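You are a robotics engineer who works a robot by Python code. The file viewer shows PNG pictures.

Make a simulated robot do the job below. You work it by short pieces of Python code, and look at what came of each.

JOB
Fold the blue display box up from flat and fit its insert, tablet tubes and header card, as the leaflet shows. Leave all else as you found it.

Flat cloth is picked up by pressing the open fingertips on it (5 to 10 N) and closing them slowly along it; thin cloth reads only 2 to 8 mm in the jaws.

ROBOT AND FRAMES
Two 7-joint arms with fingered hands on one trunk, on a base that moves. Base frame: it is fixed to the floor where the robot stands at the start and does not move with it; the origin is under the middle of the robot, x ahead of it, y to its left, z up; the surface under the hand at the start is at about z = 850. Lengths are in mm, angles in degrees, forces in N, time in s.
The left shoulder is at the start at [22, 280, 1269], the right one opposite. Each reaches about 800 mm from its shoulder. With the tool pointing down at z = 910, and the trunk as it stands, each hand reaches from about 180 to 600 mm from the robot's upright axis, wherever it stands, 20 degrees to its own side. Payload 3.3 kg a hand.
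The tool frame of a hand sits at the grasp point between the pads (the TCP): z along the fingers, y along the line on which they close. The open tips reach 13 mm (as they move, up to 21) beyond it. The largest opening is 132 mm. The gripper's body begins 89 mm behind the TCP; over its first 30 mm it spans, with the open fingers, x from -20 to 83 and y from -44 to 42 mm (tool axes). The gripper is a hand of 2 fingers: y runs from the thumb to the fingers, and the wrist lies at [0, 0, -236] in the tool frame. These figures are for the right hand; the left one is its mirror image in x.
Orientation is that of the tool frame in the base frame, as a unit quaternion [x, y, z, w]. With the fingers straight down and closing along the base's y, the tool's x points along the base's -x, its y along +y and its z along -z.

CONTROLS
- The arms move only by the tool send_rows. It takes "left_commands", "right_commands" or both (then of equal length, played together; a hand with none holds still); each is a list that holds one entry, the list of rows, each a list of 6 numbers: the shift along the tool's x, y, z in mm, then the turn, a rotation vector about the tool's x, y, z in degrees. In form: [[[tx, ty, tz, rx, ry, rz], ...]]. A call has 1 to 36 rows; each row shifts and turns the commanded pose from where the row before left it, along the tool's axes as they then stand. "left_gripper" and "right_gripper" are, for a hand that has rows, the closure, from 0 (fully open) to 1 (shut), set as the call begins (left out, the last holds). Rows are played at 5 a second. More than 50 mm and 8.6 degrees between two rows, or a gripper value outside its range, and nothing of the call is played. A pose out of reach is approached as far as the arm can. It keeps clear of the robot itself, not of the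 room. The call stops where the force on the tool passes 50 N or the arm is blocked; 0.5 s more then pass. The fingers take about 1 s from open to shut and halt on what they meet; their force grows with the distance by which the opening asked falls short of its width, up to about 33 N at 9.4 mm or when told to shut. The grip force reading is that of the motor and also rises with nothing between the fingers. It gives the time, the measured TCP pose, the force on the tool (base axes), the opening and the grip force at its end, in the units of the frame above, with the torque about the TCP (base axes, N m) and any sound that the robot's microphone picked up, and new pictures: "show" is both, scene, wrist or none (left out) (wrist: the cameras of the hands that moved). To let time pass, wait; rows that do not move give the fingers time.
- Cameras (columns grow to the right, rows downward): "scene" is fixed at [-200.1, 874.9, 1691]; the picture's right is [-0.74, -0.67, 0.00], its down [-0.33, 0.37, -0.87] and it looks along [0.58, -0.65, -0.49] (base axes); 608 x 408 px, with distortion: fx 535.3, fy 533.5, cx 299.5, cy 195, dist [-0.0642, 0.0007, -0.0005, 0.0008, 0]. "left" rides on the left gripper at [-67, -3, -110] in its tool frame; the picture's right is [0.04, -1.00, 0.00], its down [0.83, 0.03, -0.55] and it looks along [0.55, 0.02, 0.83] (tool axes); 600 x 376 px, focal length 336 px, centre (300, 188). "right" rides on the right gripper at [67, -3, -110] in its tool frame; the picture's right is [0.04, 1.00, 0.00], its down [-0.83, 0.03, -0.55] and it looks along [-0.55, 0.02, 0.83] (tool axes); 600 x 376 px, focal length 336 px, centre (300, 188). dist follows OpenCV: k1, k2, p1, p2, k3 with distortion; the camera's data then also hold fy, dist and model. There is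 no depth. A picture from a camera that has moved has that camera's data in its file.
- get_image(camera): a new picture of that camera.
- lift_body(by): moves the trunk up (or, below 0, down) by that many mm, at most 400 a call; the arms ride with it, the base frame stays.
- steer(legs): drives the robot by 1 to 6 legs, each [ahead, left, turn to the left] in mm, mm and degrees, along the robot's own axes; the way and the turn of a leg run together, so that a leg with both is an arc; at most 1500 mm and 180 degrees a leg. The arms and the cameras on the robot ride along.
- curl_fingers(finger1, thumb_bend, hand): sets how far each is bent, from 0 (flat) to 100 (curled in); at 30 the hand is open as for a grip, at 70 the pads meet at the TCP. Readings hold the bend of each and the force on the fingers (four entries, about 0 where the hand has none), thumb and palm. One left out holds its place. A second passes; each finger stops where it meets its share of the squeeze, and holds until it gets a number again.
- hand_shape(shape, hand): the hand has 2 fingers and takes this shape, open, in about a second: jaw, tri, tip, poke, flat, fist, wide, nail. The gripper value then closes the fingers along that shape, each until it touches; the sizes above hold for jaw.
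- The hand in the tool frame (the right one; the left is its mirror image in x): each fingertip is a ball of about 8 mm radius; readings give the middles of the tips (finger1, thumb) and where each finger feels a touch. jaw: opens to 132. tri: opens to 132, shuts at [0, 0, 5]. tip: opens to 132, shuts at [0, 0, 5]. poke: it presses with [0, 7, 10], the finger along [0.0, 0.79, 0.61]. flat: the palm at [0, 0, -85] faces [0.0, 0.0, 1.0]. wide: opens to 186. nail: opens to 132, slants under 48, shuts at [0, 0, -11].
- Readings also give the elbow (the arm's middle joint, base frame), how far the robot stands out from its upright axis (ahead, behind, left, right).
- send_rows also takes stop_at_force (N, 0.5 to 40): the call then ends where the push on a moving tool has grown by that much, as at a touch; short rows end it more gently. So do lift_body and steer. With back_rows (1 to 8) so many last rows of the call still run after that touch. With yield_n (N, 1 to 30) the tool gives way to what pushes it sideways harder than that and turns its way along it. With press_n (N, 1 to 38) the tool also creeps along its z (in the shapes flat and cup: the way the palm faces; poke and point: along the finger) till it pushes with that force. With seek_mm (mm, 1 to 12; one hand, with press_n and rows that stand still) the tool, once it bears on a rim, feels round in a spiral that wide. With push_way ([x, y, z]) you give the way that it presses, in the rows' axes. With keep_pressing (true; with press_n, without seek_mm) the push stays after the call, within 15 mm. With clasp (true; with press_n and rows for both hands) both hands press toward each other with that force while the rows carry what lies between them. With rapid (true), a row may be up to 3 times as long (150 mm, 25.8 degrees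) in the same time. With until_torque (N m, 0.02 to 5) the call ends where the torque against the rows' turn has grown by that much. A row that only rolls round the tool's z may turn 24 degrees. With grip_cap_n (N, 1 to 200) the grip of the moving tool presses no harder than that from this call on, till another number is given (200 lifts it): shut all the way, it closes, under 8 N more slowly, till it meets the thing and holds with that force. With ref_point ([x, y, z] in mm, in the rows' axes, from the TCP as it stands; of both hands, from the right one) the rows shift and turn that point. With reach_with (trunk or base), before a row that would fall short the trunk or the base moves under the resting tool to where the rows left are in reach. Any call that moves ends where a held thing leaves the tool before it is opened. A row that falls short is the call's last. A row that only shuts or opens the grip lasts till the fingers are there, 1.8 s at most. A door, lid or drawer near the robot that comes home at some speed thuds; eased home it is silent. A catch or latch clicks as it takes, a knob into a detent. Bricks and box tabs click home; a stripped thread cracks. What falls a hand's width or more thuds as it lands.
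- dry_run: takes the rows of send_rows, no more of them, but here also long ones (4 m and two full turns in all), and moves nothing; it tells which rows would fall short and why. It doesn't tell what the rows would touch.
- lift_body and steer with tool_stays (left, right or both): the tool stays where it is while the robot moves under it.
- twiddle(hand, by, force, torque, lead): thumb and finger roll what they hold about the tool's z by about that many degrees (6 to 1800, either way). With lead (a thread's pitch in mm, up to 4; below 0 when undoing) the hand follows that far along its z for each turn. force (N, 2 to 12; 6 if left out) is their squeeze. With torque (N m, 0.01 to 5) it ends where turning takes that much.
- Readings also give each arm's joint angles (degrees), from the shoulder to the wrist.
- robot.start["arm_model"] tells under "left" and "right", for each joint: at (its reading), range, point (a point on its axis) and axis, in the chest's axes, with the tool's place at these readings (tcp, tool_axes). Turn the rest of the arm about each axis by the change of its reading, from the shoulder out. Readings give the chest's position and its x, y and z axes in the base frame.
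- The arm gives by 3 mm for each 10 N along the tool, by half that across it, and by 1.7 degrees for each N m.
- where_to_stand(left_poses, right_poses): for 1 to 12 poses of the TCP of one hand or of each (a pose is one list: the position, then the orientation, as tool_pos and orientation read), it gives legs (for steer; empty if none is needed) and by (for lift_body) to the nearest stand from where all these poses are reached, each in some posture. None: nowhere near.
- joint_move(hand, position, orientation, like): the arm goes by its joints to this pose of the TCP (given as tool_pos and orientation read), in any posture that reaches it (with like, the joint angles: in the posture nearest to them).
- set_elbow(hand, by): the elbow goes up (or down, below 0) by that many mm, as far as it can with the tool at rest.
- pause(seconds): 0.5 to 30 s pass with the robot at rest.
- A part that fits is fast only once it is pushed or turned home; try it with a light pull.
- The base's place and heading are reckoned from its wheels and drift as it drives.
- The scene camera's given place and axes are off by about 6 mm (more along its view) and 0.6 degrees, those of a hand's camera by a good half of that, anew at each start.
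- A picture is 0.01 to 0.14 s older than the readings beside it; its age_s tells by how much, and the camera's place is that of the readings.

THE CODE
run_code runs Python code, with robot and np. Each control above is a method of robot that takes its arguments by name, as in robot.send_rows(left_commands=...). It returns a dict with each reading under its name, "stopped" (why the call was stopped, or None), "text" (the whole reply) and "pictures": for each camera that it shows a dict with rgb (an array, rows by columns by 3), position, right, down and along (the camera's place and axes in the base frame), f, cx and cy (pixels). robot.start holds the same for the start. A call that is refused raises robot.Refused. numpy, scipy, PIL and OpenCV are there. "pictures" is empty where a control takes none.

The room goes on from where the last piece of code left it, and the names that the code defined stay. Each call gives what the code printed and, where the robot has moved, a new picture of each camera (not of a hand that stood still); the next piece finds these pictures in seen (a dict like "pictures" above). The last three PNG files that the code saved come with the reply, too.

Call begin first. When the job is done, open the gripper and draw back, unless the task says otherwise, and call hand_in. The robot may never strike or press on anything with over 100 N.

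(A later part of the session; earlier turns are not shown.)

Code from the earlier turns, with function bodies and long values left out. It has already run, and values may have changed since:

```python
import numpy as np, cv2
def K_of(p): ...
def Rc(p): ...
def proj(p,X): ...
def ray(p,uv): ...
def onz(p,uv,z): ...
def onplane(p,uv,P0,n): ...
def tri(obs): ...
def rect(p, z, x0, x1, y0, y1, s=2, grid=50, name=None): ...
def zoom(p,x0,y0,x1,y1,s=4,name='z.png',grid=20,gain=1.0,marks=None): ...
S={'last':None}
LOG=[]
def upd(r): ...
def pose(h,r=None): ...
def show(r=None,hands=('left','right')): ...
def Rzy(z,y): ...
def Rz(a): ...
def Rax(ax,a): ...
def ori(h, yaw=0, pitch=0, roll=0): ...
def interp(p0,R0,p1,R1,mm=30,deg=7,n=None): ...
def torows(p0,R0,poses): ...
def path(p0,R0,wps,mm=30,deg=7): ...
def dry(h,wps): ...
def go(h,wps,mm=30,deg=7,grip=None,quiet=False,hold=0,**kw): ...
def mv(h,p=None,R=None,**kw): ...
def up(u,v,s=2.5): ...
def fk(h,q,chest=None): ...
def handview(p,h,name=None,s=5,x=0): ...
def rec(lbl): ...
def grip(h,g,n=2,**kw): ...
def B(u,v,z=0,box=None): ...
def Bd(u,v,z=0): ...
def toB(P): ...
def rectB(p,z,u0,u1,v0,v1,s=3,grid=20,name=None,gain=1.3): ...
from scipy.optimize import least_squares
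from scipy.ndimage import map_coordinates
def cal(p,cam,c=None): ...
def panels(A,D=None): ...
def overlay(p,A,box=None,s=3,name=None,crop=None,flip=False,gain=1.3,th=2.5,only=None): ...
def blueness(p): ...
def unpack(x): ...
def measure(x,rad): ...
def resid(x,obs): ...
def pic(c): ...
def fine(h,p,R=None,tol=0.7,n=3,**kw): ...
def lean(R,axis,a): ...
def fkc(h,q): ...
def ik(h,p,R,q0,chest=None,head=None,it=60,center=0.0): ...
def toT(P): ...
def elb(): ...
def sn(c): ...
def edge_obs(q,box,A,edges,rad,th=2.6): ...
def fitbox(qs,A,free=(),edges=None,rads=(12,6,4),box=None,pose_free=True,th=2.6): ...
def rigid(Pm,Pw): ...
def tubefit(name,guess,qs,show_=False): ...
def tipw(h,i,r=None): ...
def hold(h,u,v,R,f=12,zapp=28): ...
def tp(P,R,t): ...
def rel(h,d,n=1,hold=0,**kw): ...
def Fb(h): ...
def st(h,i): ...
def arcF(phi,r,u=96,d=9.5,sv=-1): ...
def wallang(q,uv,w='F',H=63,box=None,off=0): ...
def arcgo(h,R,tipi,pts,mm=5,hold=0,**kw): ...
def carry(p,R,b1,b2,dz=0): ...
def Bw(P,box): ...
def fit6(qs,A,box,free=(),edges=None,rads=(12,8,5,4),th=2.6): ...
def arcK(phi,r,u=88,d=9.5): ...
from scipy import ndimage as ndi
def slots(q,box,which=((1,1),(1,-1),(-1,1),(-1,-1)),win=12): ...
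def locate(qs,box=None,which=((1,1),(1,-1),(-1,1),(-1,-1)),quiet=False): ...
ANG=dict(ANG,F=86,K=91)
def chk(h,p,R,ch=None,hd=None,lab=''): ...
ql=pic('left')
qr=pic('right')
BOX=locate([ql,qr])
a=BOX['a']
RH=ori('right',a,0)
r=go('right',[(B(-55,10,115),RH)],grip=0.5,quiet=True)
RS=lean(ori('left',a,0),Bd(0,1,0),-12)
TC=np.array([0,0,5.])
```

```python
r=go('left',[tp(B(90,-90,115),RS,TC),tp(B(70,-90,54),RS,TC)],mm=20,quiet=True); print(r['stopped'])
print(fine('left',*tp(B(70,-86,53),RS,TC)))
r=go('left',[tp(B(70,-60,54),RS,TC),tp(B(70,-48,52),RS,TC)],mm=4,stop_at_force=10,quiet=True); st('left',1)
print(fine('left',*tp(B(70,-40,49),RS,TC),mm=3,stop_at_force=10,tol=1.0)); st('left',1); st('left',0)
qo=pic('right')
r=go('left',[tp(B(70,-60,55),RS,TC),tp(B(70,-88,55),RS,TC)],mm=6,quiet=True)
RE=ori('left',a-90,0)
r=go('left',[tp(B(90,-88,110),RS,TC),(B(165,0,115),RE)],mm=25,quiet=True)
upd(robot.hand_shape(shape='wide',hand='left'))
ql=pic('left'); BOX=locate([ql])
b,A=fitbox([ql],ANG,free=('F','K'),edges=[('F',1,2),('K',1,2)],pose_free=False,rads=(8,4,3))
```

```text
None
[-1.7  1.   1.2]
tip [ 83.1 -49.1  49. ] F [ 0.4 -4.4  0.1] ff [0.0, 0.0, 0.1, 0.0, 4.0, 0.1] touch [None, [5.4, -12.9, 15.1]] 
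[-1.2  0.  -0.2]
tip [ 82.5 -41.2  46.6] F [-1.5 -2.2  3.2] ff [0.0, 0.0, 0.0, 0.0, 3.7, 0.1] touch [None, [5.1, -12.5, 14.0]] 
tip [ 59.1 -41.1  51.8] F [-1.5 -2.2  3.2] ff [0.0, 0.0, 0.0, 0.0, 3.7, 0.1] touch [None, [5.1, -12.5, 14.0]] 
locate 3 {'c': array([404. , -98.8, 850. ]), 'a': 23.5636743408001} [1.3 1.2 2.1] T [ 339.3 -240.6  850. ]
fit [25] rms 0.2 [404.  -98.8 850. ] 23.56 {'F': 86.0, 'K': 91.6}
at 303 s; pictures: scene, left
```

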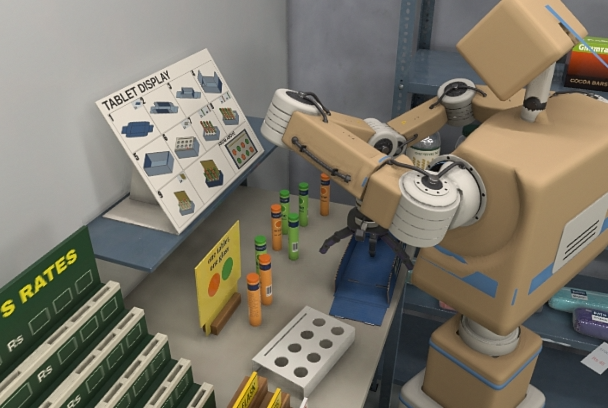

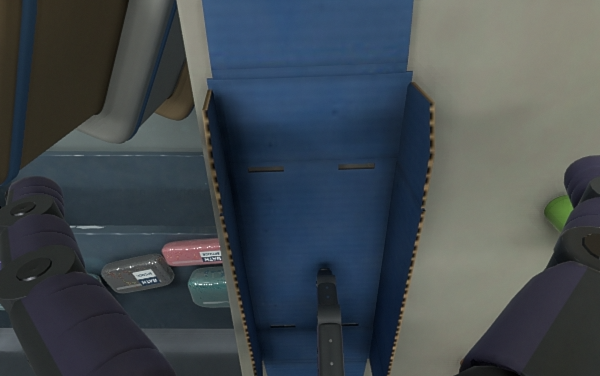

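```python
def frontedge(q):
    bl=blueness(q)[:,290:310].mean(1); rows=np.where(bl[:260]<0)[0]; rows=rows[rows>100]
    return rows.max()+.5 if len(rows) else None
print(frontedge(qo), wallang(qo,(300,frontedge(qo))))
upd(robot.hand_shape(shape='jaw',hand='left'))
r=go('left',[tp(B(90,-90,115),RS,TC),tp(B(70,-90,54),RS,TC)],mm=20,quiet=True,grip=0.95); print(r['stopped'])
r=go('left',[tp(B(70,-60,54),RS,TC),tp(B(70,-48,52),RS,TC),tp(B(70,-42,49),RS,TC)],mm=4,stop_at_force=10,quiet=True); st('left',1)
for k in range(4):
    qo2=pic('right'); e=frontedge(qo2); w=wallang(qo2,(300,e)); print(e,w)
    if e>=frontedge(qo)+11: break
    rel('left',Bd(0,1.2,-1.2),1,1); st('left',1)
r=go('left',[tp(B(70,-60,55),RS,TC),tp(B(70,-88,55),RS,TC)],mm=6,quiet=True)
r=go('left',[tp(B(90,-88,110),RS,TC),(B(165,0,115),RE)],mm=25,quiet=True)
upd(robot.hand_shape(shape='wide',hand='left'))
ql=pic('left'); BOX=locate([ql])
b,A=fitbox([ql],ANG,free=('F','K'),edges=[('F',1,2),('K',1,2)],pose_free=False,rads=(8,4,3))
```

```text
115.5 (np.float64(0.37809753674464697), np.float64(130.75))
None
tip [ 82.1 -44.   48.3] F [-0.3 -3.9  1.3] ff [0.1, 0.0, 0.0, 0.1, 4.1, 0.0] touch [None, [4.8, -13.2, 14.8]] 
116.5 (np.float64(1.7457628653431116), np.float64(130.75))
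tip [ 81.2 -42.1  45.5] F [-0.2 -3.9  1.5] ff [0.1, 0.0, 0.1, 0.0, 4.5, 0.0] touch [None, [4.7, -12.9, 14.1]] 
122.5 (np.float64(1.4157040204828546), np.float64(134.75))
tip [ 83.1 -40.3  45.3] F [-1.2 -3.3  2.3] ff [0.0, 0.1, 0.0, 0.1, 4.3, 0.0] touch [None, [5.2, -13.4, 13.8]] 
123.5 (np.float64(1.3271504851642637), np.float64(134.0))
tip [ 82.  -39.4  43.1] F [ 2.  -3.9  6.6] ff [0.0, 0.0, 0.0, 0.1, 7.9, 0.0] touch [None, [4.7, -13.2, 14.9]] 
126.5 (np.float64(1.5195569432183627), np.float64(136.0))
locate 3 {'c': array([ 404.1, -101.8,  850. ]), 'a': 23.449605902189745} [0.5 0.4 0.6] T [ 338.2 -243.5  850. ]
fit [24] rms 0.21 [ 404.1 -101.8  850. ] 23.45 {'F': 86.0, 'K': 90.5}
at 320 s; pictures: scene
```

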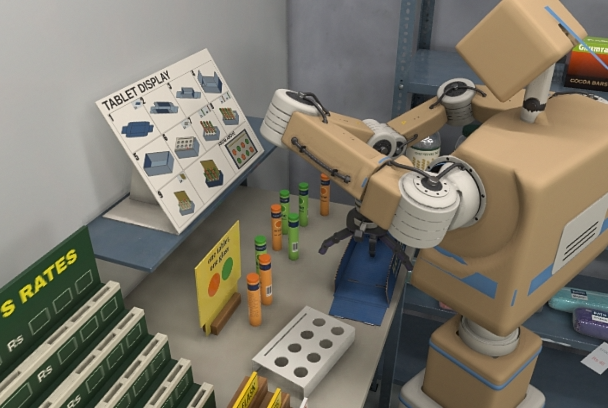

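```python
ANG=dict(ANG,F=86,K=90.5)
def earpos(psi,r,su=1,d=10.6):
    s,c=np.sin(np.radians(psi)),np.cos(np.radians(psi)); return su*(105.4+r*c+d*s), 66-r*s+d*c
def gw(half): return float(np.clip((101-half)/93,0,1))
def tips(h): 
    r=S['last']; print('  tips',toB(tipw(h,0)),toB(tipw(h,1)),'F',Fb(h),'ff',r[h+'_finger forces'][0],r[h+'_finger forces'][4],r['stopped'] or '')
RE=ori('left',BOX['a']-90,3)
r=go('left',[(B(153,-1,75),RE)],grip=gw(88),mm=15,quiet=True)
r=go('left',[(B(153,-1,44),RE)],mm=6,stop_at_force=4,quiet=True); print(fine('left',B(153,-1,44),RE,tol=1.2)); tips('left')
for psi in (10,25,40,55,70):
    u,v=earpos(psi,48)
    r=go('left',[(B(u,-0.5,46),RE)],grip=gw(v),mm=3,hold=1,quiet=True); print(psi,end=''); tips('left')
ql=pic('left')
```

```text
[0.7 0.2 0.8]
  tips [153.7 -88.1  47.3] [153.8  89.1  48.9] F [ 0.2 -0.7 -0.2] ff 0.1 0.1 
10  tips [153.1 -68.1  39.1] [153.3  74.8  42.4] F [ 0.3  1.1 -0.1] ff 0.1 0.4 
25  tips [154.4 -62.5  43.5] [153.5  78.2  42.8] F [0.1 0.2 0. ] ff 0.1 0.0 
40  tips [148.9 -59.7  43.7] [148.8  40.2  42.7] F [-0.6  1.2  0.7] ff 0.0 0.0 stopped in row 3 (left hand): the held thing left the tool; the commanded pose is now the measured one
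55  tips [141.5 -32.2  39.5] [140.4  35.   40.5] F [-0.4 -0.5  0.5] ff 0.6 0.1 
70  tips [130.9 -32.4  36.8] [131.7  28.2  38.5] F [ 0.4 -0.1  0.3] ff 0.0 0.0
at 330 s; pictures: scene, right, left
```

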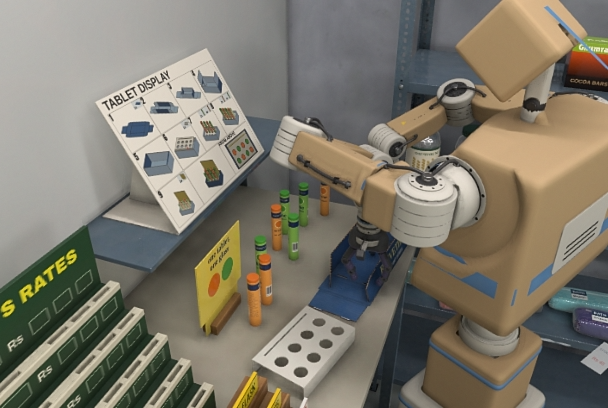

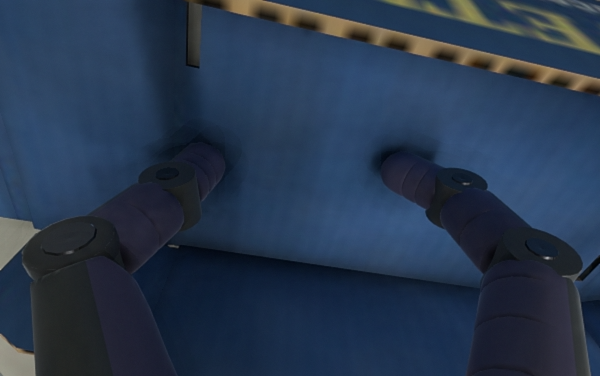

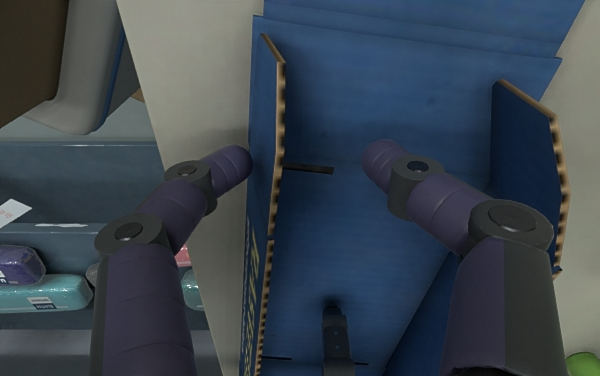

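```python
show(); print(S['last']['right_finger forces'],toB(pose('right')[0]))
import re
for t in LOG[-40:]:
    m=re.search(r'^t: (.*)',t); f=re.search(r'right_force: (.*)',t); z=re.search(r'right_tool_pos: (.*)',t); print(m.group(1),f.group(1),z.group(1), t.split('\n')[-1][:150] if 'chest axes' not in t.split('\n')[-1] else '')
```

```text
t 329.8 stopped: None {}
  left [351.3  18.5 895.1] y [-0.92, -0.4, 0.0] z [0.01, -0.04, -1.0] F [-0.2, 0.3, 0.3] w 34.2 g 0.1 J [94, 4, -116, 111, -62, -8, 46]
  right [ 436.7 -147.1  865.6] y [-0.4, 0.92, 0.0] z [0.01, 0.01, -1.0] F [2.3, -0.2, 16.5] w 61.1 g 1.2 J [87, -5, -117, 70, -64, 6, 46]
[9.7, 0.0, 0.0, 0.1, 7.1, 0.0] [-54.5  11.9  15.6]
230.3 [-0.6, 0.2, 0.4] [335.9, -131.4, 925.1] 
231.1 [-0.2, -0.4, 0.2] [336.2, -130.6, 923.7] 
233.1 [0.1, 0.9, -0.1] [335.8, -130.0, 898.1] 
239.3 [-0.1, -0.2, 0.1] [410.4, -109.8, 960.1] 
243.3 [0.4, -0.5, -0.4] [407.2, -107.8, 884.8] 
245.6 [-0.3, -0.9, 4.2] [406.4, -112.4, 872.4] stopped in row 9 (left hand): the held thing left the tool; the commanded pose is now the measured one
248.5 [-1.9, -0.9, 13.9] [406.5, -109.8, 865.9] 
250.0 [-1.5, -2.1, 14.8] [407.6, -112.2, 864.7] 
251.6 [-1.3, -1.4, 14.7] [406.3, -110.2, 863.8] stopped in row 5 (left hand): the held thing left the tool; the commanded pose is now the measured one
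253.1 [-3.1, -2.4, 15.8] [406.3, -110.1, 863.6] stopped in row 5 (left hand): the held thing left the tool; the commanded pose is now the measured one
254.3 [-3.5, -0.3, 15.0] [406.3, -109.9, 863.8] 
255.4 [-2.9, -1.2, 16.0] [406.3, -109.9, 863.9] 
257.0 [-2.8, -0.7, 15.0] [406.3, -109.7, 863.8] 
260.5 [-2.5, -0.2, 13.7] [406.3, -109.8, 863.6] 
265.0 [-0.3, -0.9, 14.6] [406.4, -109.7, 863.7] 
270.1 [0.8, -0.1, 0.2] [441.1, -186.4, 983.7] 
275.9 [0.5, 0.6, 0.5] [434.2, -147.3, 963.9] 
276.9 [-0.2, 0.1, 0.5] [433.3, -150.3, 878.4] 
278.6 [0.5, -0.3, 0.2] [434.9, -146.0, 868.0] stopped in row 6 (right hand): the force on the tool changed by as much as was asked; the commanded pose now lies on the row's line, as far along as t
287.2 [0.1, 0.4, 15.9] [435.5, -146.0, 866.7] 
287.9 [-0.1, 0.8, 17.2] [435.3, -145.7, 866.9] 
288.7 [0.0, 0.0, 17.4] [435.4, -145.8, 867.0] 
290.0 [-1.0, -0.3, 16.4] [435.3, -145.7, 866.8] 
292.7 [0.5, 0.3, 15.5] [435.6, -145.7, 866.9] 
294.0 [0.9, 0.9, 16.4] [435.8, -145.6, 867.0] 
294.8 [0.9, 0.4, 17.1] [435.8, -145.6, 866.8] 
295.6 [1.4, 0.4, 16.2] [435.8, -145.6, 867.0] 
297.7 [0.6, 0.6, 16.6] [435.7, -145.5, 866.9] 
301.5 [-0.9, -0.6, 15.9] [436.1, -147.3, 867.5] 
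307.3 [0.6, -0.2, 17.5] [436.3, -147.8, 867.4] 
310.6 [1.1, 0.8, 14.1] [436.0, -146.9, 867.6] 
315.0 [0.3, 0.6, 16.5] [436.2, -147.1, 867.5] 
318.7 [1.3, 1.4, 16.3] [436.0, -147.0, 867.4] 
320.8 [1.0, -0.1, 15.8] [436.1, -147.1, 867.4] 
322.5 [1.2, 0.2, 16.5] [436.1, -147.1, 867.3] 
323.4 [1.3, -0.4, 16.0] [436.1, -147.2, 867.6] 
324.9 [2.1, -0.4, 15.2] [437.5, -146.4, 866.2] 
326.7 [3.5, 0.3, 16.9] [437.1, -146.7, 865.5] stopped in row 3 (left hand): the held thing left the tool; the commanded pose is now the measured one
328.3 [2.6, -0.5, 17.3] [437.0, -146.7, 865.6] 
329.8 [2.3, -0.2, 16.5] [436.7, -147.1, 865.6]
at 330 s; pictures: none, as the robot has not moved
```

```python
q0=ql
r=rel('left',[0,0,50],10,1,stop_at_force=4); tips('left')
upd(robot.hand_shape(shape='wide',hand='left'))
r=go('left',[(B(165,20,125),ori('left',BOX['a']-100,3))],mm=20,quiet=True)
ql=pic('left'); qr=pic('right')
zoom(ql,100,0,550,376,3,'a.png',gain=1.5);
```

```text
tips [133.6 -28.1  89.2] [132.7  21.3  90.5] F [ 0.9 -0.1  0.3] ff 0.0 0.0
at 334 s; pictures: scene, left, a.png
```

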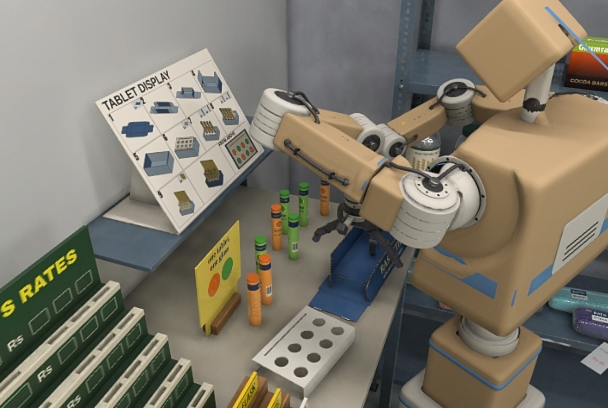

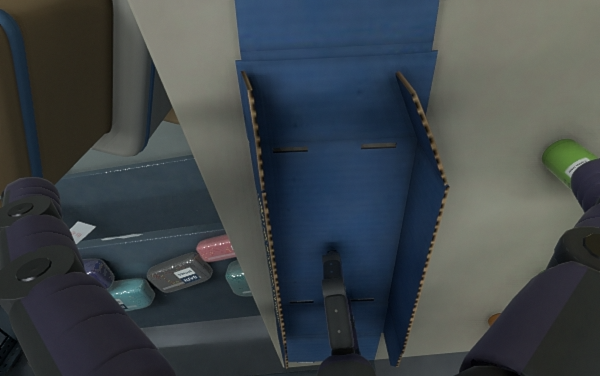

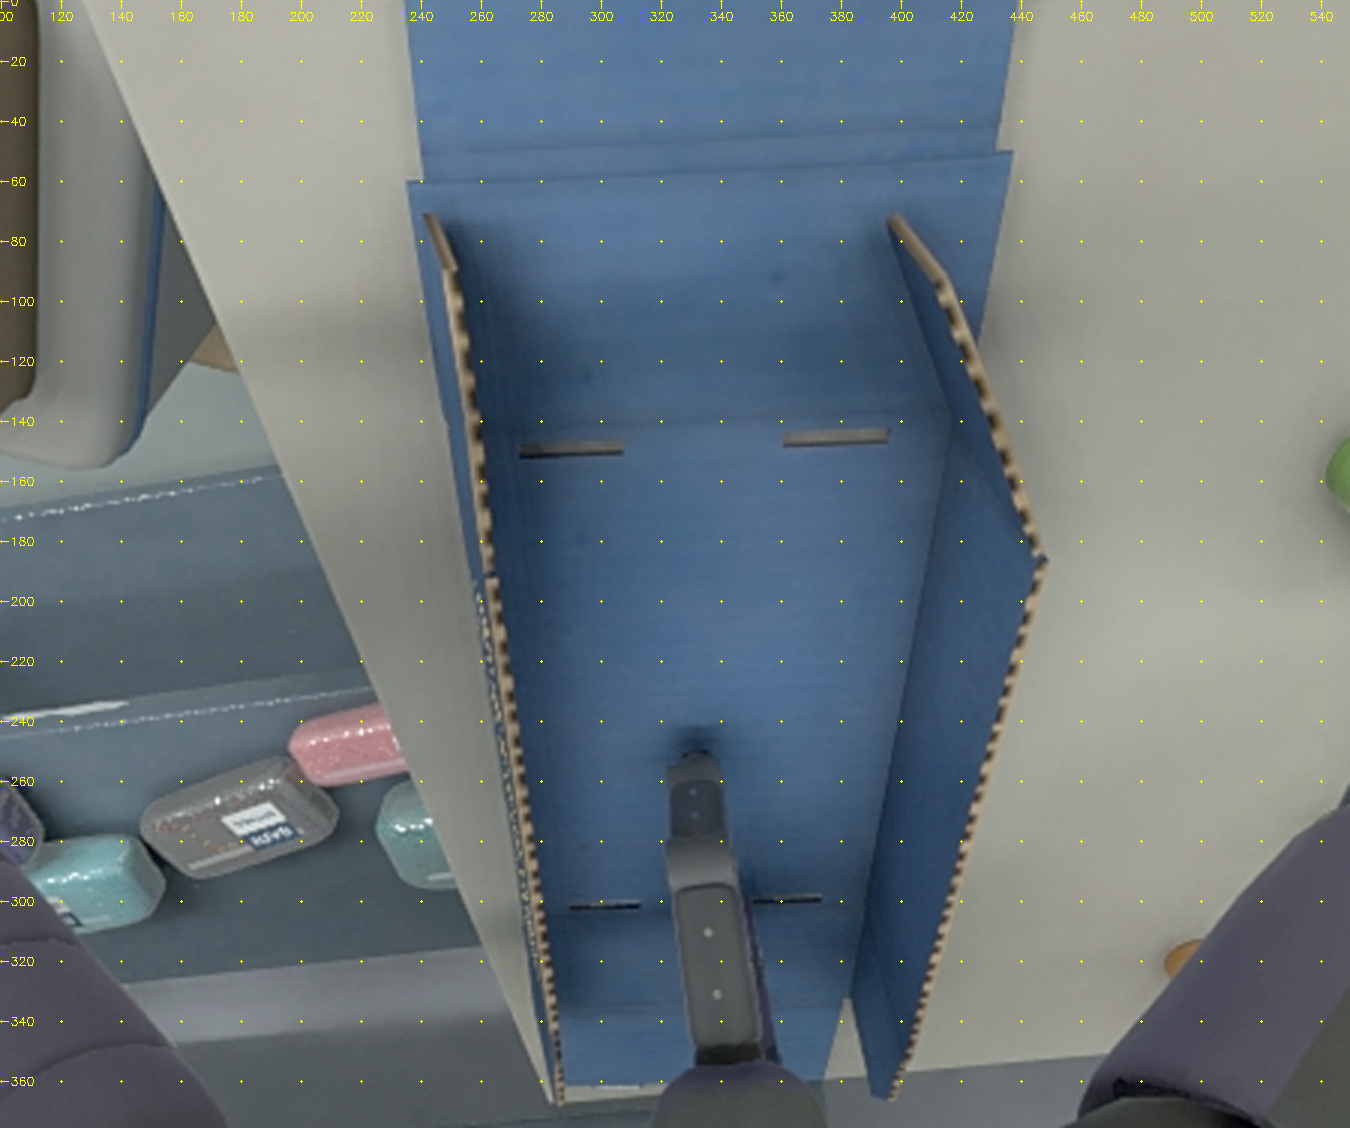

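```python
b0,e=rigid([(102,-35.5),(102,35.5),(-102,-35.5),(-102,35.5)],[onz(ql,uv,852.6) for uv in [(290,149),(378,145),(301,301),(362,299)]]); print(b0,e); BOX=locate([ql],b0)
def fitpts(obs,A,free,box=None,th=2.6):
    box=box or BOX
    def res(x):
        A2=dict(A); A2.update(dict(zip(free,x))); PN=panels(A2)
        return np.concatenate([proj(q,Bw(PN[k][i]+[0,0,th],box))-uv for q,k,i,uv in obs]+[(x-x0)/60])
    x0=np.array([A[k] for k in free],float); s=least_squares(res,x0); A2=dict(A); A2.update({k:float(v) for k,v in zip(free,s.x)})
    print({k:round(A2[k],1) for k in free},'res',np.round(s.fun[:2*len(obs)],1)); return A2
A=fitpts([(ql,'F',1,(265.5,192)),(ql,'FL',4,(252,90)),(ql,'FL',3,(244,71)),(ql,'K',1,(445,187)),(ql,'KL',4,(411,93)),(ql,'KL',3,(396,73))],ANG,('F','K','FL','KL'))
overlay(ql,A,crop=(100,0,550,376),s=3,name='a.png');
```

```text
{'c': array([417.2, -94.6, 850. ]), 'a': 13.961540704156269} [2.  1.7 1.6 1.9]
locate 2 {'c': array([417.5, -96.4, 850. ]), 'a': 13.962326831148951} [0.4 0.4] T [ 352.7 -243.3  850. ]
{'F': 106.6, 'K': 101.3, 'FL': -0.2, 'KL': 19.6} res [  1.3   0.8   6.5  49.5   4.6  19.5 -18.2   0.8   3.6  42.    8.2  14.2]
at 334 s; pictures: a.png
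```

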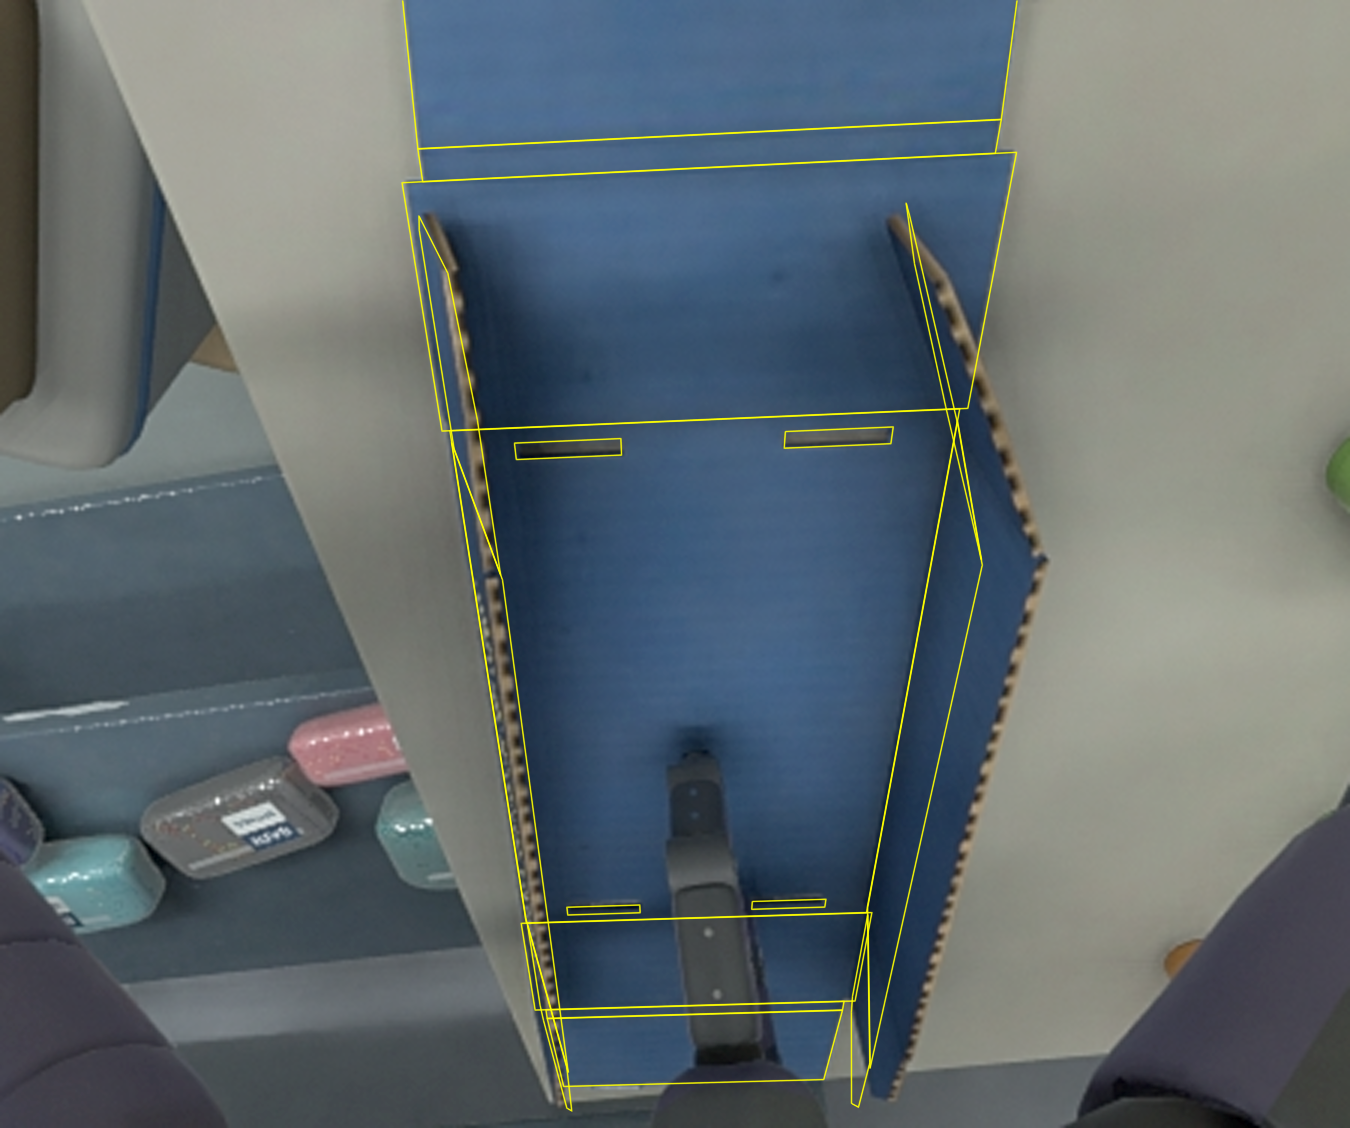

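```python
A=fitpts([(ql,'F',1,(265.5,192)),(ql,'FL',3,(252,90)),(ql,'K',1,(445,187)),(ql,'KL',3,(411,93))],ANG,('F','K','FL','KL'))
def ridge_score(q,P0_,P1_,n=30):
    # brownness along a model edge (mid thickness)
    f=q['rgb'].astype(float); br=f[...,0]-f[...,2]
    X=np.linspace(P0_,P1_,n); uv=proj(q,X); ok=np.isfinite(uv).all(1)&(uv[:,0]>1)&(uv[:,0]<br.shape[1]-2)&(uv[:,1]>1)&(uv[:,1]<br.shape[0]-2)
    if ok.sum()<n/4: return -99
    return map_coordinates(br,[uv[ok,1],uv[ok,0]],order=1).mean()
def scan(qs,A,k,rng,box=None,pr=True):
    box=box or BOX; sc=[]; angs=np.arange(rng[0],rng[1],.5)
    for a_ in angs:
        A2=dict(A); A2[k]=a_; P=panels(A2)[k]; nrm=np.cross(P[1]-P[0],P[-1]-P[0]) if k in 'FK' else np.cross(P[3]-P[0],P[-1]-P[0]); nrm/=np.linalg.norm(nrm)
        ref=np.array([0,-1 if k[0]=='F' else 1,0.])
        if k in 'FK':
            nrm*=np.sign(nrm@(ref*np.sin(np.radians(a_))-np.array([0,0,1])*np.cos(np.radians(a_)))); seg=[(1,2)]
        else:
            su=1 if k[1]=='L' else -1; nrm*=np.sign(nrm@(ref*np.cos(np.radians(a_))+np.array([su,0,0])*np.sin(np.radians(a_)))); seg=[(4,5),(3,4)]
        Pw=Bw(P+[0,0,2.6]+1.3*nrm,box); s=[ridge_score(q,Pw[i],Pw[j],60 if k in 'FK' else 20) for q in qs for i,j in seg]; s=[x for x in s if x>-99]
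        sc.append(np.mean(s) if s else -99)
    sc=ndi.gaussian_filter1d(np.array(sc),1); i=int(np.argmax(sc))
    if pr: print(k,angs[i],'score',round(sc[i],1),'median',round(np.median(sc),1))
    return float(angs[i])
for k,rg in (('F',(70,125)),('K',(70,125)),('FL',(-20,60)),('KL',(-20,60))): A[k]=scan([ql],A,k,rg)
ANG=A; overlay(ql,A,crop=(100,0,550,376),s=2,name='a.png');
```

```text
{'F': 105.9, 'K': 91.2, 'FL': 2.1, 'KL': 24.2} res [ 0.2  1.   0.   0.   0.1  1.3 -0.1 -0.1]
F 105.5 score 20.6 median -7.1
K 91.0 score 28.7 median -24.9
FL 2.0 score 28.8 median -28.3
KL 24.0 score 31.5 median 7.6
at 334 s; pictures: a.png
```

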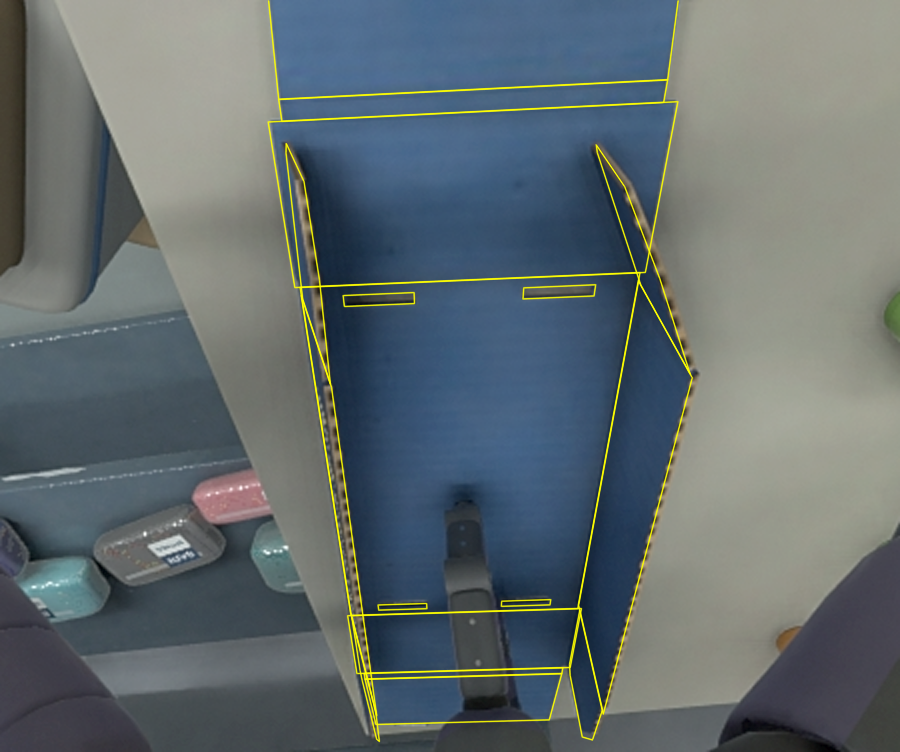

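```python
def inwall(phi,r=50,u=70,sv=-1,d=8):
    a_=np.radians(phi); return B(u,sv*(66+r*np.cos(a_)-d*np.sin(a_)),2.6+r*np.sin(a_)+d*np.cos(a_))
upd(robot.hand_shape(shape='jaw',hand='left'))
RS=lean(ori('left',BOX['a'],0),Bd(0,1,0),-10)
r=go('left',[tp(B(75,-25,105),RS,TC),tp(B(70,-28,54),RS,TC)],mm=20,quiet=True,grip=0.95); print(r['stopped'])
def unf(phi,hold=2):
    r=go('left',[tp(inwall(90)+[0,0,2],RS,TC),tp(inwall(phi)+[0,0,2],RS,TC)],mm=4,stop_at_force=8,quiet=True,hold=hold); st('left',1)
    r=go('left',[tp(B(70,-35,54),RS,TC)],mm=6,quiet=True,hold=1)
    q=pic('left'); b=locate([q],quiet=True); return q,scan([q,pic('right')],ANG,'F',(70,115))
q,f=unf(68); overlay(q,dict(ANG,F=f),s=2,name='a.png');
```

```text
None
tip [ 82.5 -77.5  50.6] F [0.6 1.8 0.5] ff [0.0, 0.0, 0.0, 0.0, 2.0, 0.0] touch [None, [-5.0, -14.0, 15.5]] 
F 83.0 score 28.0 median -42.6
at 344 s; pictures: scene, left, a.png
```

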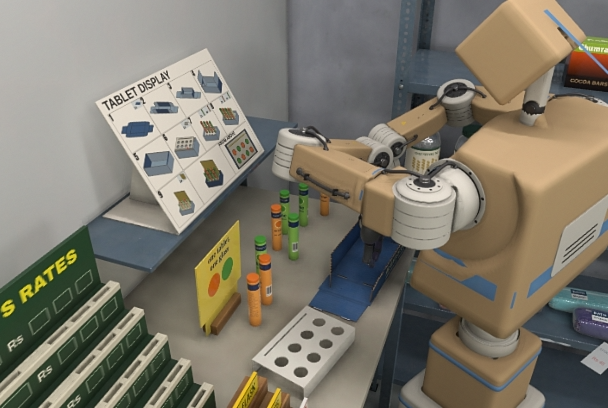

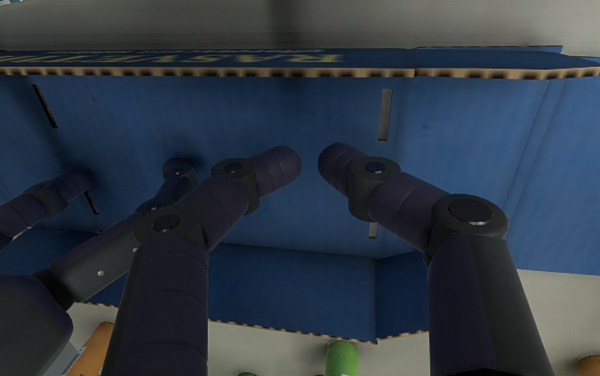

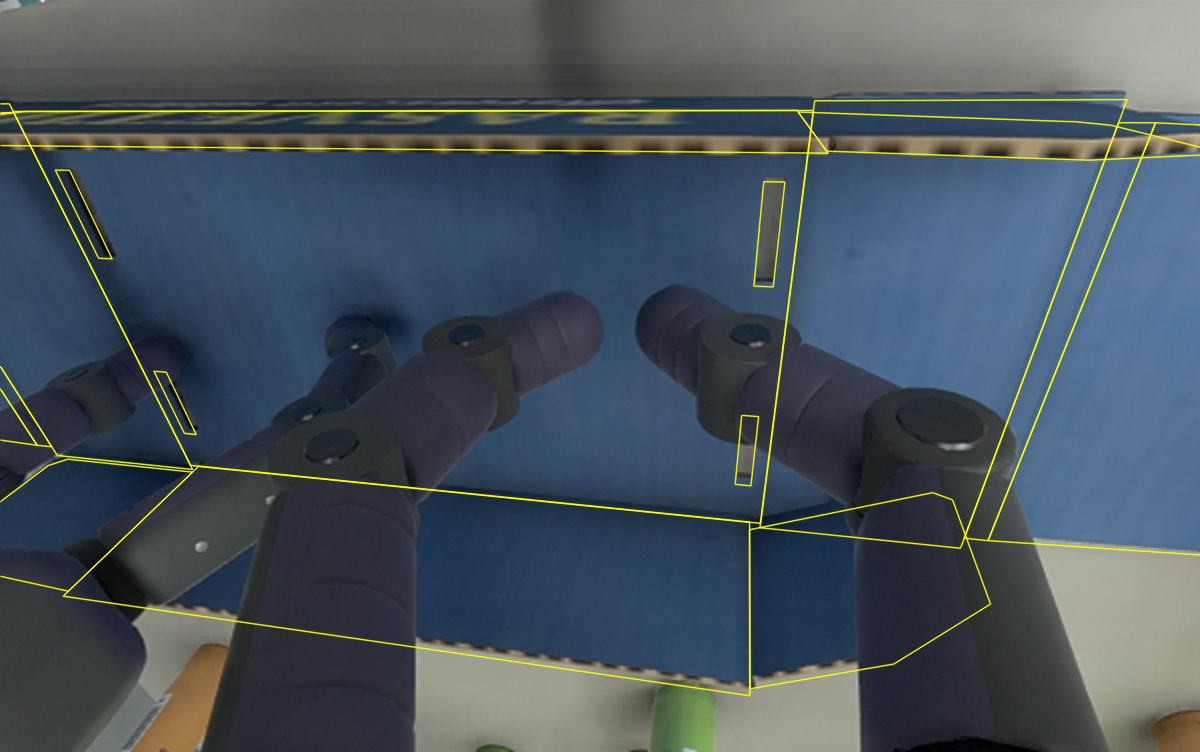

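```python
def outwall(phi,r=50,u=70,sv=-1): return inwall(phi,r,u,sv,d=-10.6)
def infold(phi,hold=1):
    r=go('left',[tp(outwall(92)+[0,0,2],RS,TC),tp(outwall(105)+[0,0,2],RS,TC),tp(outwall(phi)+[0,0,2],RS,TC)],mm=4,stop_at_force=8,quiet=True,hold=hold); st('left',1)
    qo=pic('left'); scan([qo],ANG,'F',(95,140),box=locate([qo],quiet=True))
    r=go('left',[tp(B(70,-90,56),RS,TC)],mm=8,quiet=True,hold=1)
    q=pic('left'); return q,scan([q],ANG,'F',(70,115))
r=go('left',[tp(B(70,-35,90),RS,TC),tp(B(70,-95,90),RS,TC),tp(B(70,-92,55),RS,TC)],mm=15,quiet=True); print(r['stopped'])
q,f=infold(115); overlay(q,dict(ANG,F=f),s=2,name='a.png');
```

```text
None
tip [ 81.3 -54.5  53.7] F [ 0.6 -2.3 -0.7] ff [0.1, 0.0, 0.1, 0.1, 1.8, 0.0] touch [None, [4.6, -14.6, 14.4]] 
too few slots 1
F 109.5 score 6.6 median -31.2
F 92.0 score 12.2 median -21.1
at 350 s; pictures: scene, left, a.png
```

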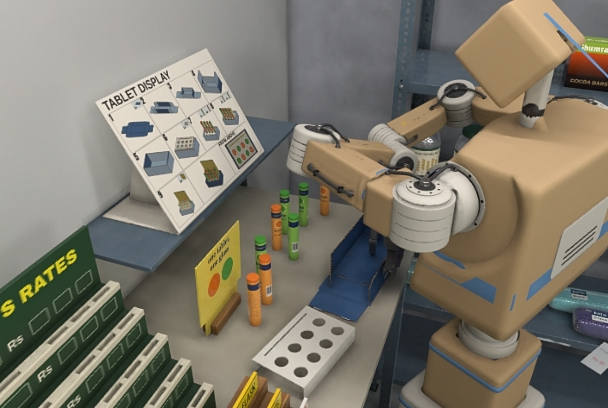

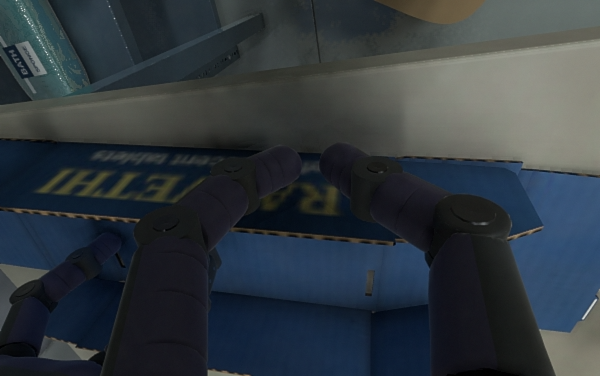

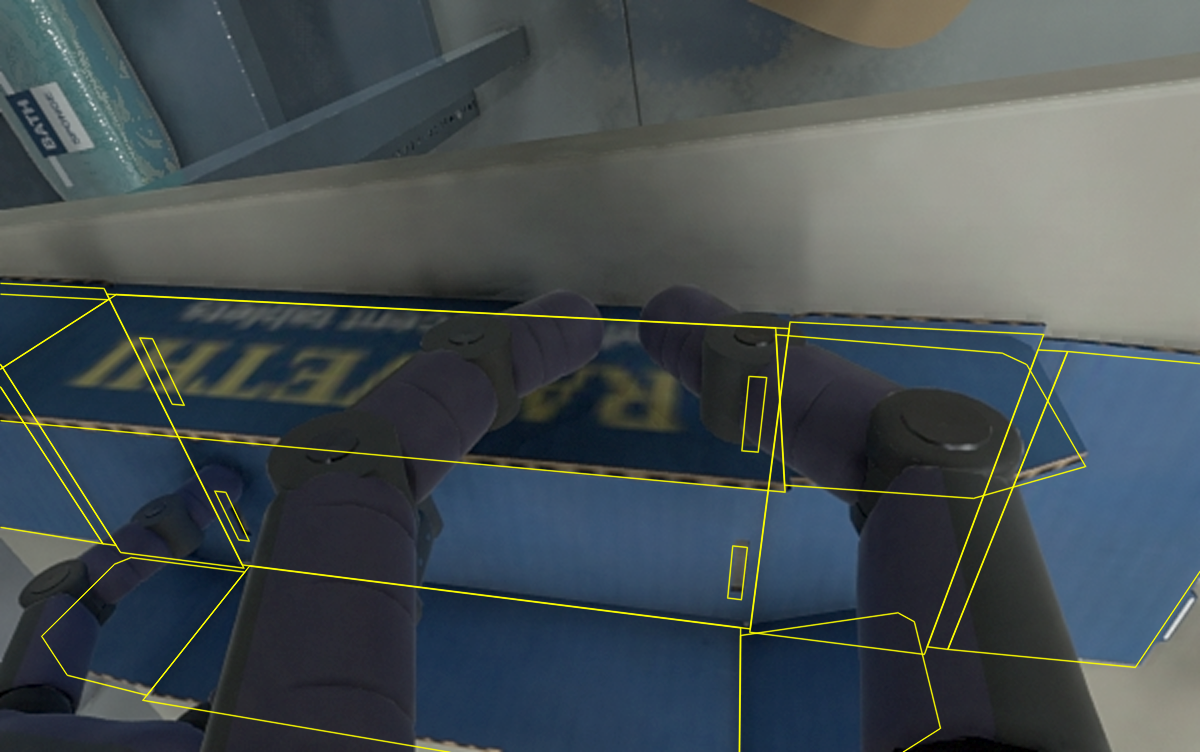

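```python
a=BOX['a']; RD=ori('left',a,0)
r=go('left',[tp(B(80,-92,105),RS,TC),(B(215,-40,115),RD)],mm=25,quiet=True,grip=0.25)
RP=ori('right',a+90,5)
p,R=pose('right'); r=go('right',[(p+[0,0,90],R),(B(0,-2,120),RP)],mm=20,quiet=True,grip=0.6)
qr=pic('right'); ql=pic('left'); BOX=locate([qr,ql])
for k,rg in (('F',(70,125)),('K',(70,125))): ANG[k]=scan([qr],ANG,k,rg)
r=upd(robot.curl_fingers(thumb_bend=100,hand='left')); r=upd(robot.curl_fingers(thumb_bend=100,finger1=40,hand='left')); r=upd(robot.pause(seconds=1.5)); print(r['left_fingertips'],r['left_bend'])
```

```text
too few slots 0
F 105.5 score -51.2 median -99.0
K 89.5 score 33.0 median -32.9
[[-0.1, 56.8, 5.2], [-0.5, 29.0, -36.2]] [40.0, 100.0]
at 358 s; pictures: scene, right, left
```

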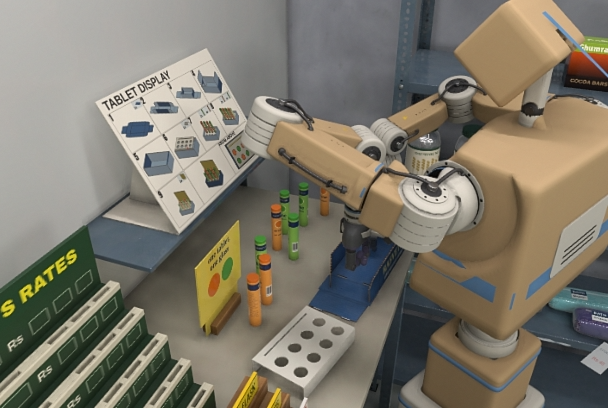

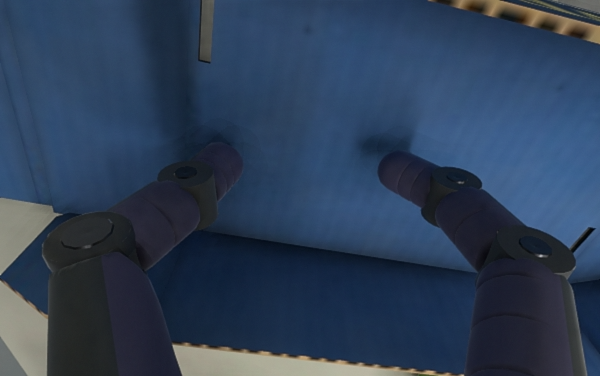

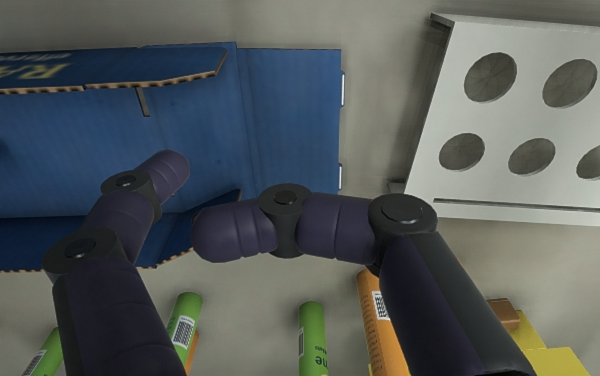

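```python
print([t.split('\n')[-1] for t in LOG[-2:]])
def go(h,wps,mm=30,deg=7,grip=None,quiet=False,hold=0,resume=True,**kw):
    p0,R0=pose(h); ps=path(p0,R0,wps,mm,deg); goal=ps[-1]; r=None; first=True; tries=0
    while ps:
        chunk=ps[:34]; rest=ps[34:]
        if first or restart: p0,R0=pose(h)
        rows=torows(p0,R0,chunk)+([[0.]*6]*min(hold,36-len(chunk)) if not rest else [])
        a={h+'_commands':[rows]}
        if grip is not None and first: a[h+'_gripper']=float(grip)
        first=False; restart=False
        r=upd(robot.send_rows(**a,**kw)); LOG.append(r['text'])
        if r['stopped']:
            if resume and 'left the tool' in r['stopped'] and tries<4:
                tries+=1; p,R=pose(h); print('   (touch lost, resuming)')
                i=int(np.argmin([np.linalg.norm(p-a_)+3*np.degrees((R.inv()*b_).magnitude()) for a_,b_ in chunk]))
                ps=ps[min(i+1,len(ps)-1):]; ps=interp(p,R,*ps[0],mm,deg)+ps[1:]; restart=True; continue
            if quiet and 'as was asked' not in r['stopped']: print('STOP',r['stopped'])
            break
        p0,R0=chunk[-1]; ps=rest
    e=pose(h)[0]-goal[0]
    if not quiet:
        show(r,(h,)); print('   err',e, round(np.degrees((pose(h)[1].inv()*goal[1]).magnitude()),1))
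    elif np.linalg.norm(e)>8 and not r['stopped']: print('SHORT',h,e,r['text'].split('\n')[-1])
    return r
p,R=pose('right'); r=go('right',[(p+[0,0,85],R),(B(-10,-2,120),RP)],mm=20,grip=0.6); elb()
qr=pic('right'); ql=pic('left'); BOX=locate([qr,ql])
for k,rg in (('F',(70,125)),('K',(70,125))): ANG[k]=scan([qr,ql],ANG,k,rg)
```

```text
['chest axes: [[0.991, -0.133, -0.0122], [0.133, 0.9911, -0.0006], [0.0121, -0.001, 0.9999]]', 'stopped in row 3 (right hand): the held thing left the tool; the commanded pose is now the measured one']
t 362.1 stopped: None {}
  right [ 419.3 -107.2  970.2] y [-0.97, -0.24, 0.0] z [-0.02, 0.09, -1.0] F [-0.3, -0.2, 0.3] w 52.3 g 0.1 J [109, -5, -119, 86, -56, 22, -18]
   err [ 1.3 -0.6  0.2] 0.2
  elbows T: L [ 468.3  112.4 1347.4] R [ 184.1 -395.6 1356.1] base [49.6, -30.6, -7.7] chest [59.0, -30.0, 1276.7]
locate 2 {'c': array([418.6, -96.6, 850. ]), 'a': 13.996230434245005} [0.2 0.2] T [ 353.6 -243.9  850. ]
F 96.5 score 21.2 median -1.6
K 91.5 score 9.7 median -18.6
at 362 s; pictures: scene, right
```

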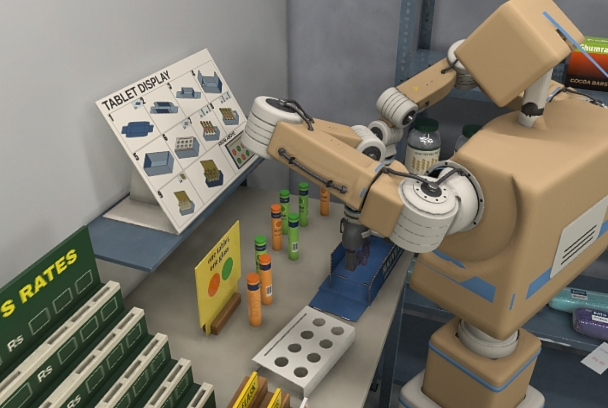

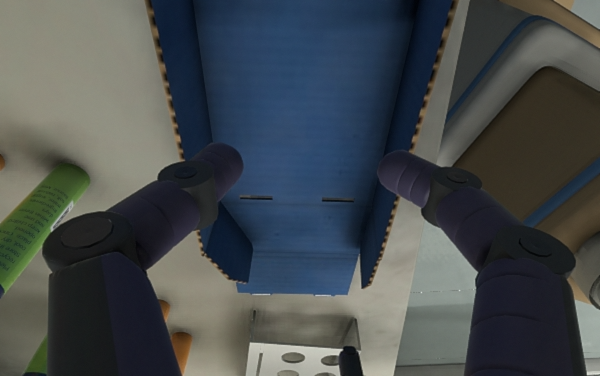

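```python
r=go('right',[(B(0,-2,60),RP)],mm=15,grip=0.42,quiet=True); print(fine('right',B(0,-2,45),RP,tol=1))
hold('right',0,-2,RP,f=16,zapp=26); print(S['last']['right_finger forces'],S['last'].get('right_touch'))
qr=pic('right')
for k,rg in (('F',(70,125)),('K',(70,125))): ANG[k]=scan([qr],ANG,k,rg)
ROD=np.array([0,57,5.])
def earpt(psi,su,sv,r=46,z=46):
    u,v=earpos(psi,r,su); return B(u,sv*v,z)
RD=lean(ori('left',a,0),Bd(0,1,0),-3)
r=go('left',[tp(B(151,-90,100),RD,ROD),tp(B(151,-88,46),RD,ROD)],mm=15,quiet=True); st('left',0)
for psi in (10,25,40,55,70):
    r=go('left',[tp(earpt(psi,1,-1),RD,ROD)],mm=3,hold=1,quiet=True,stop_at_force=5); print(psi,end=' '); st('left',0)
    if r['stopped']: break
```

```text
[ 1.4 -0.4 -2.7]
t 369.2 stopped: None {}
  right [417.6 -95.  866.8] y [-0.97, -0.25, 0.01] z [-0.03, 0.08, -1.0] F [0.1, -0.1, 14.7] w 76.1 g 0.0 J [94, -10, -124, 74, -52, 14, -24]
   at [ 1.7 -0.6 16.8]
  elbows T: L [ 468.7  113.7 1351.4] R [ 202.6 -378.3 1272.3] base [49.6, -30.6, -7.7] chest [57.6, -29.7, 1273.3]
[11.5, 0.0, 0.1, 0.0, 3.4, 0.0] [[5.2, 48.2, 14.2], [4.4, -50.2, 12.5]]
F 77.0 score -14.0 median -27.4
K 75.0 score 5.2 median -21.7
tip [150.9 -88.   47.5] F [-0.   1.   0.5] ff [0.1, 0.1, 0.1, 0.0, 0.0, 0.1] touch None 
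10 tip [150.8 -69.1  44.7] F [-0.  -1.2 -0.2] ff [0.6, 0.0, 0.0, 0.0, 0.1, 0.0] touch [[7.5, 59.6, 2.6], None] 
25 tip [146.4 -57.   46.7] F [ 0.8 -1.9  0.4] ff [1.5, 0.1, 0.1, 0.1, 0.0, 0.0] touch [[7.1, 70.8, -7.7], None] 
40 tip [150.8 -43.1  48.4] F [ 0.4 -1.5 -0.1] ff [1.0, 0.0, 0.0, 0.0, 0.0, 0.0] touch [[4.9, 64.7, -3.6], None] 
55 tip [148.  -35.4  37.1] F [-0.2 -0.1 -1. ] ff [0.6, 0.0, 0.0, 0.0, 0.0, 0.0] touch [[5.2, 55.9, 9.2], None] 
70 tip [140.  -24.1  37.8] F [-0.7 -1.1  0.4] ff [0.7, 0.1, 0.0, 0.0, 0.1, 0.0] touch [[3.7, 56.9, 0.0], None]
at 380 s; pictures: scene, right, left
```

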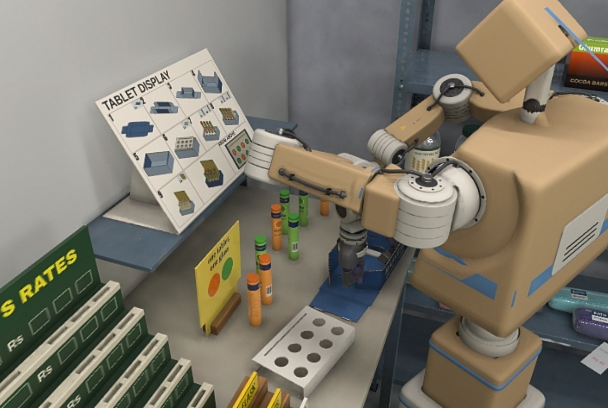

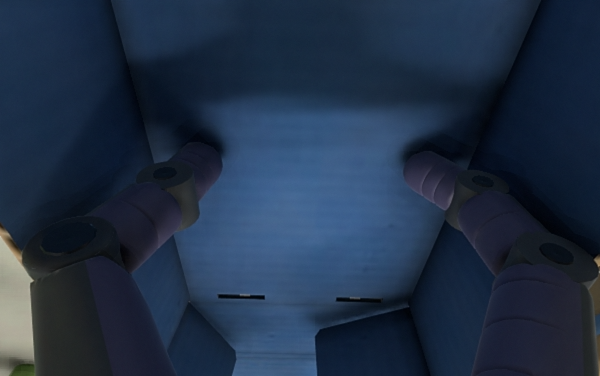

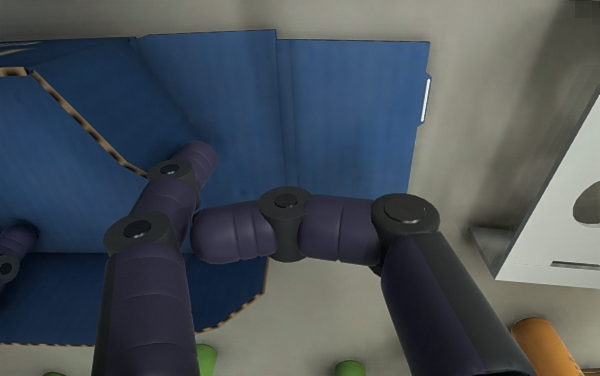

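```python
print(S['last']['left_fingertips'],S['last']['left_bend'])
for psi in (85,100,115,130):
    r=arcgo('left',RD,0,[earpt(psi,1,-1,r=44,z=46)],mm=3,hold=1,stop_at_force=5); print(psi,S['last']['left_fingertips'][0],end=' '); st('left',0)
    if r['stopped']: break
ql=pic('left'); qr=pic('right')
ANG['F']=88; ANG['K']=88
scan([ql],ANG,'FL',(80,160))
```

```text
[[0.4, 46.7, 12.9], [-0.1, 29.0, -35.5]] [44.0, 100.0]
85 [0.4, 46.7, 12.9] tip [121.  -23.6  45.8] F [ 1.9  0.1 -0.1] ff [0.8, 0.0, 0.1, 0.0, 0.0, 0.0] touch [[0.9, 55.7, 2.8], None] 
100 [0.4, 46.7, 12.9] tip [106.8 -21.3  45.9] F [ 0.5 -0.4  0.2] ff [0.7, 0.0, 0.0, 0.1, 0.1, 0.1] touch [[-1.6, 56.0, 3.9], None] 
115 [0.4, 46.7, 12.9] tip [ 96.9 -19.6  46.9] F [ 1.1 -0.8  0.3] ff [0.7, 0.0, 0.1, 0.0, 0.1, 0.1] touch [[-5.1, 54.7, 12.7], None] 
130 [0.4, 46.7, 12.9] tip [ 85.4 -26.6  45.4] F [-0.1  0.8  0.6] ff [0.7, 0.0, 0.0, 0.1, 0.1, 0.0] touch [[-5.0, 55.0, 12.8], None] 
FL 130.5 score -0.2 median -34.5
at 387 s; pictures: scene, left
```

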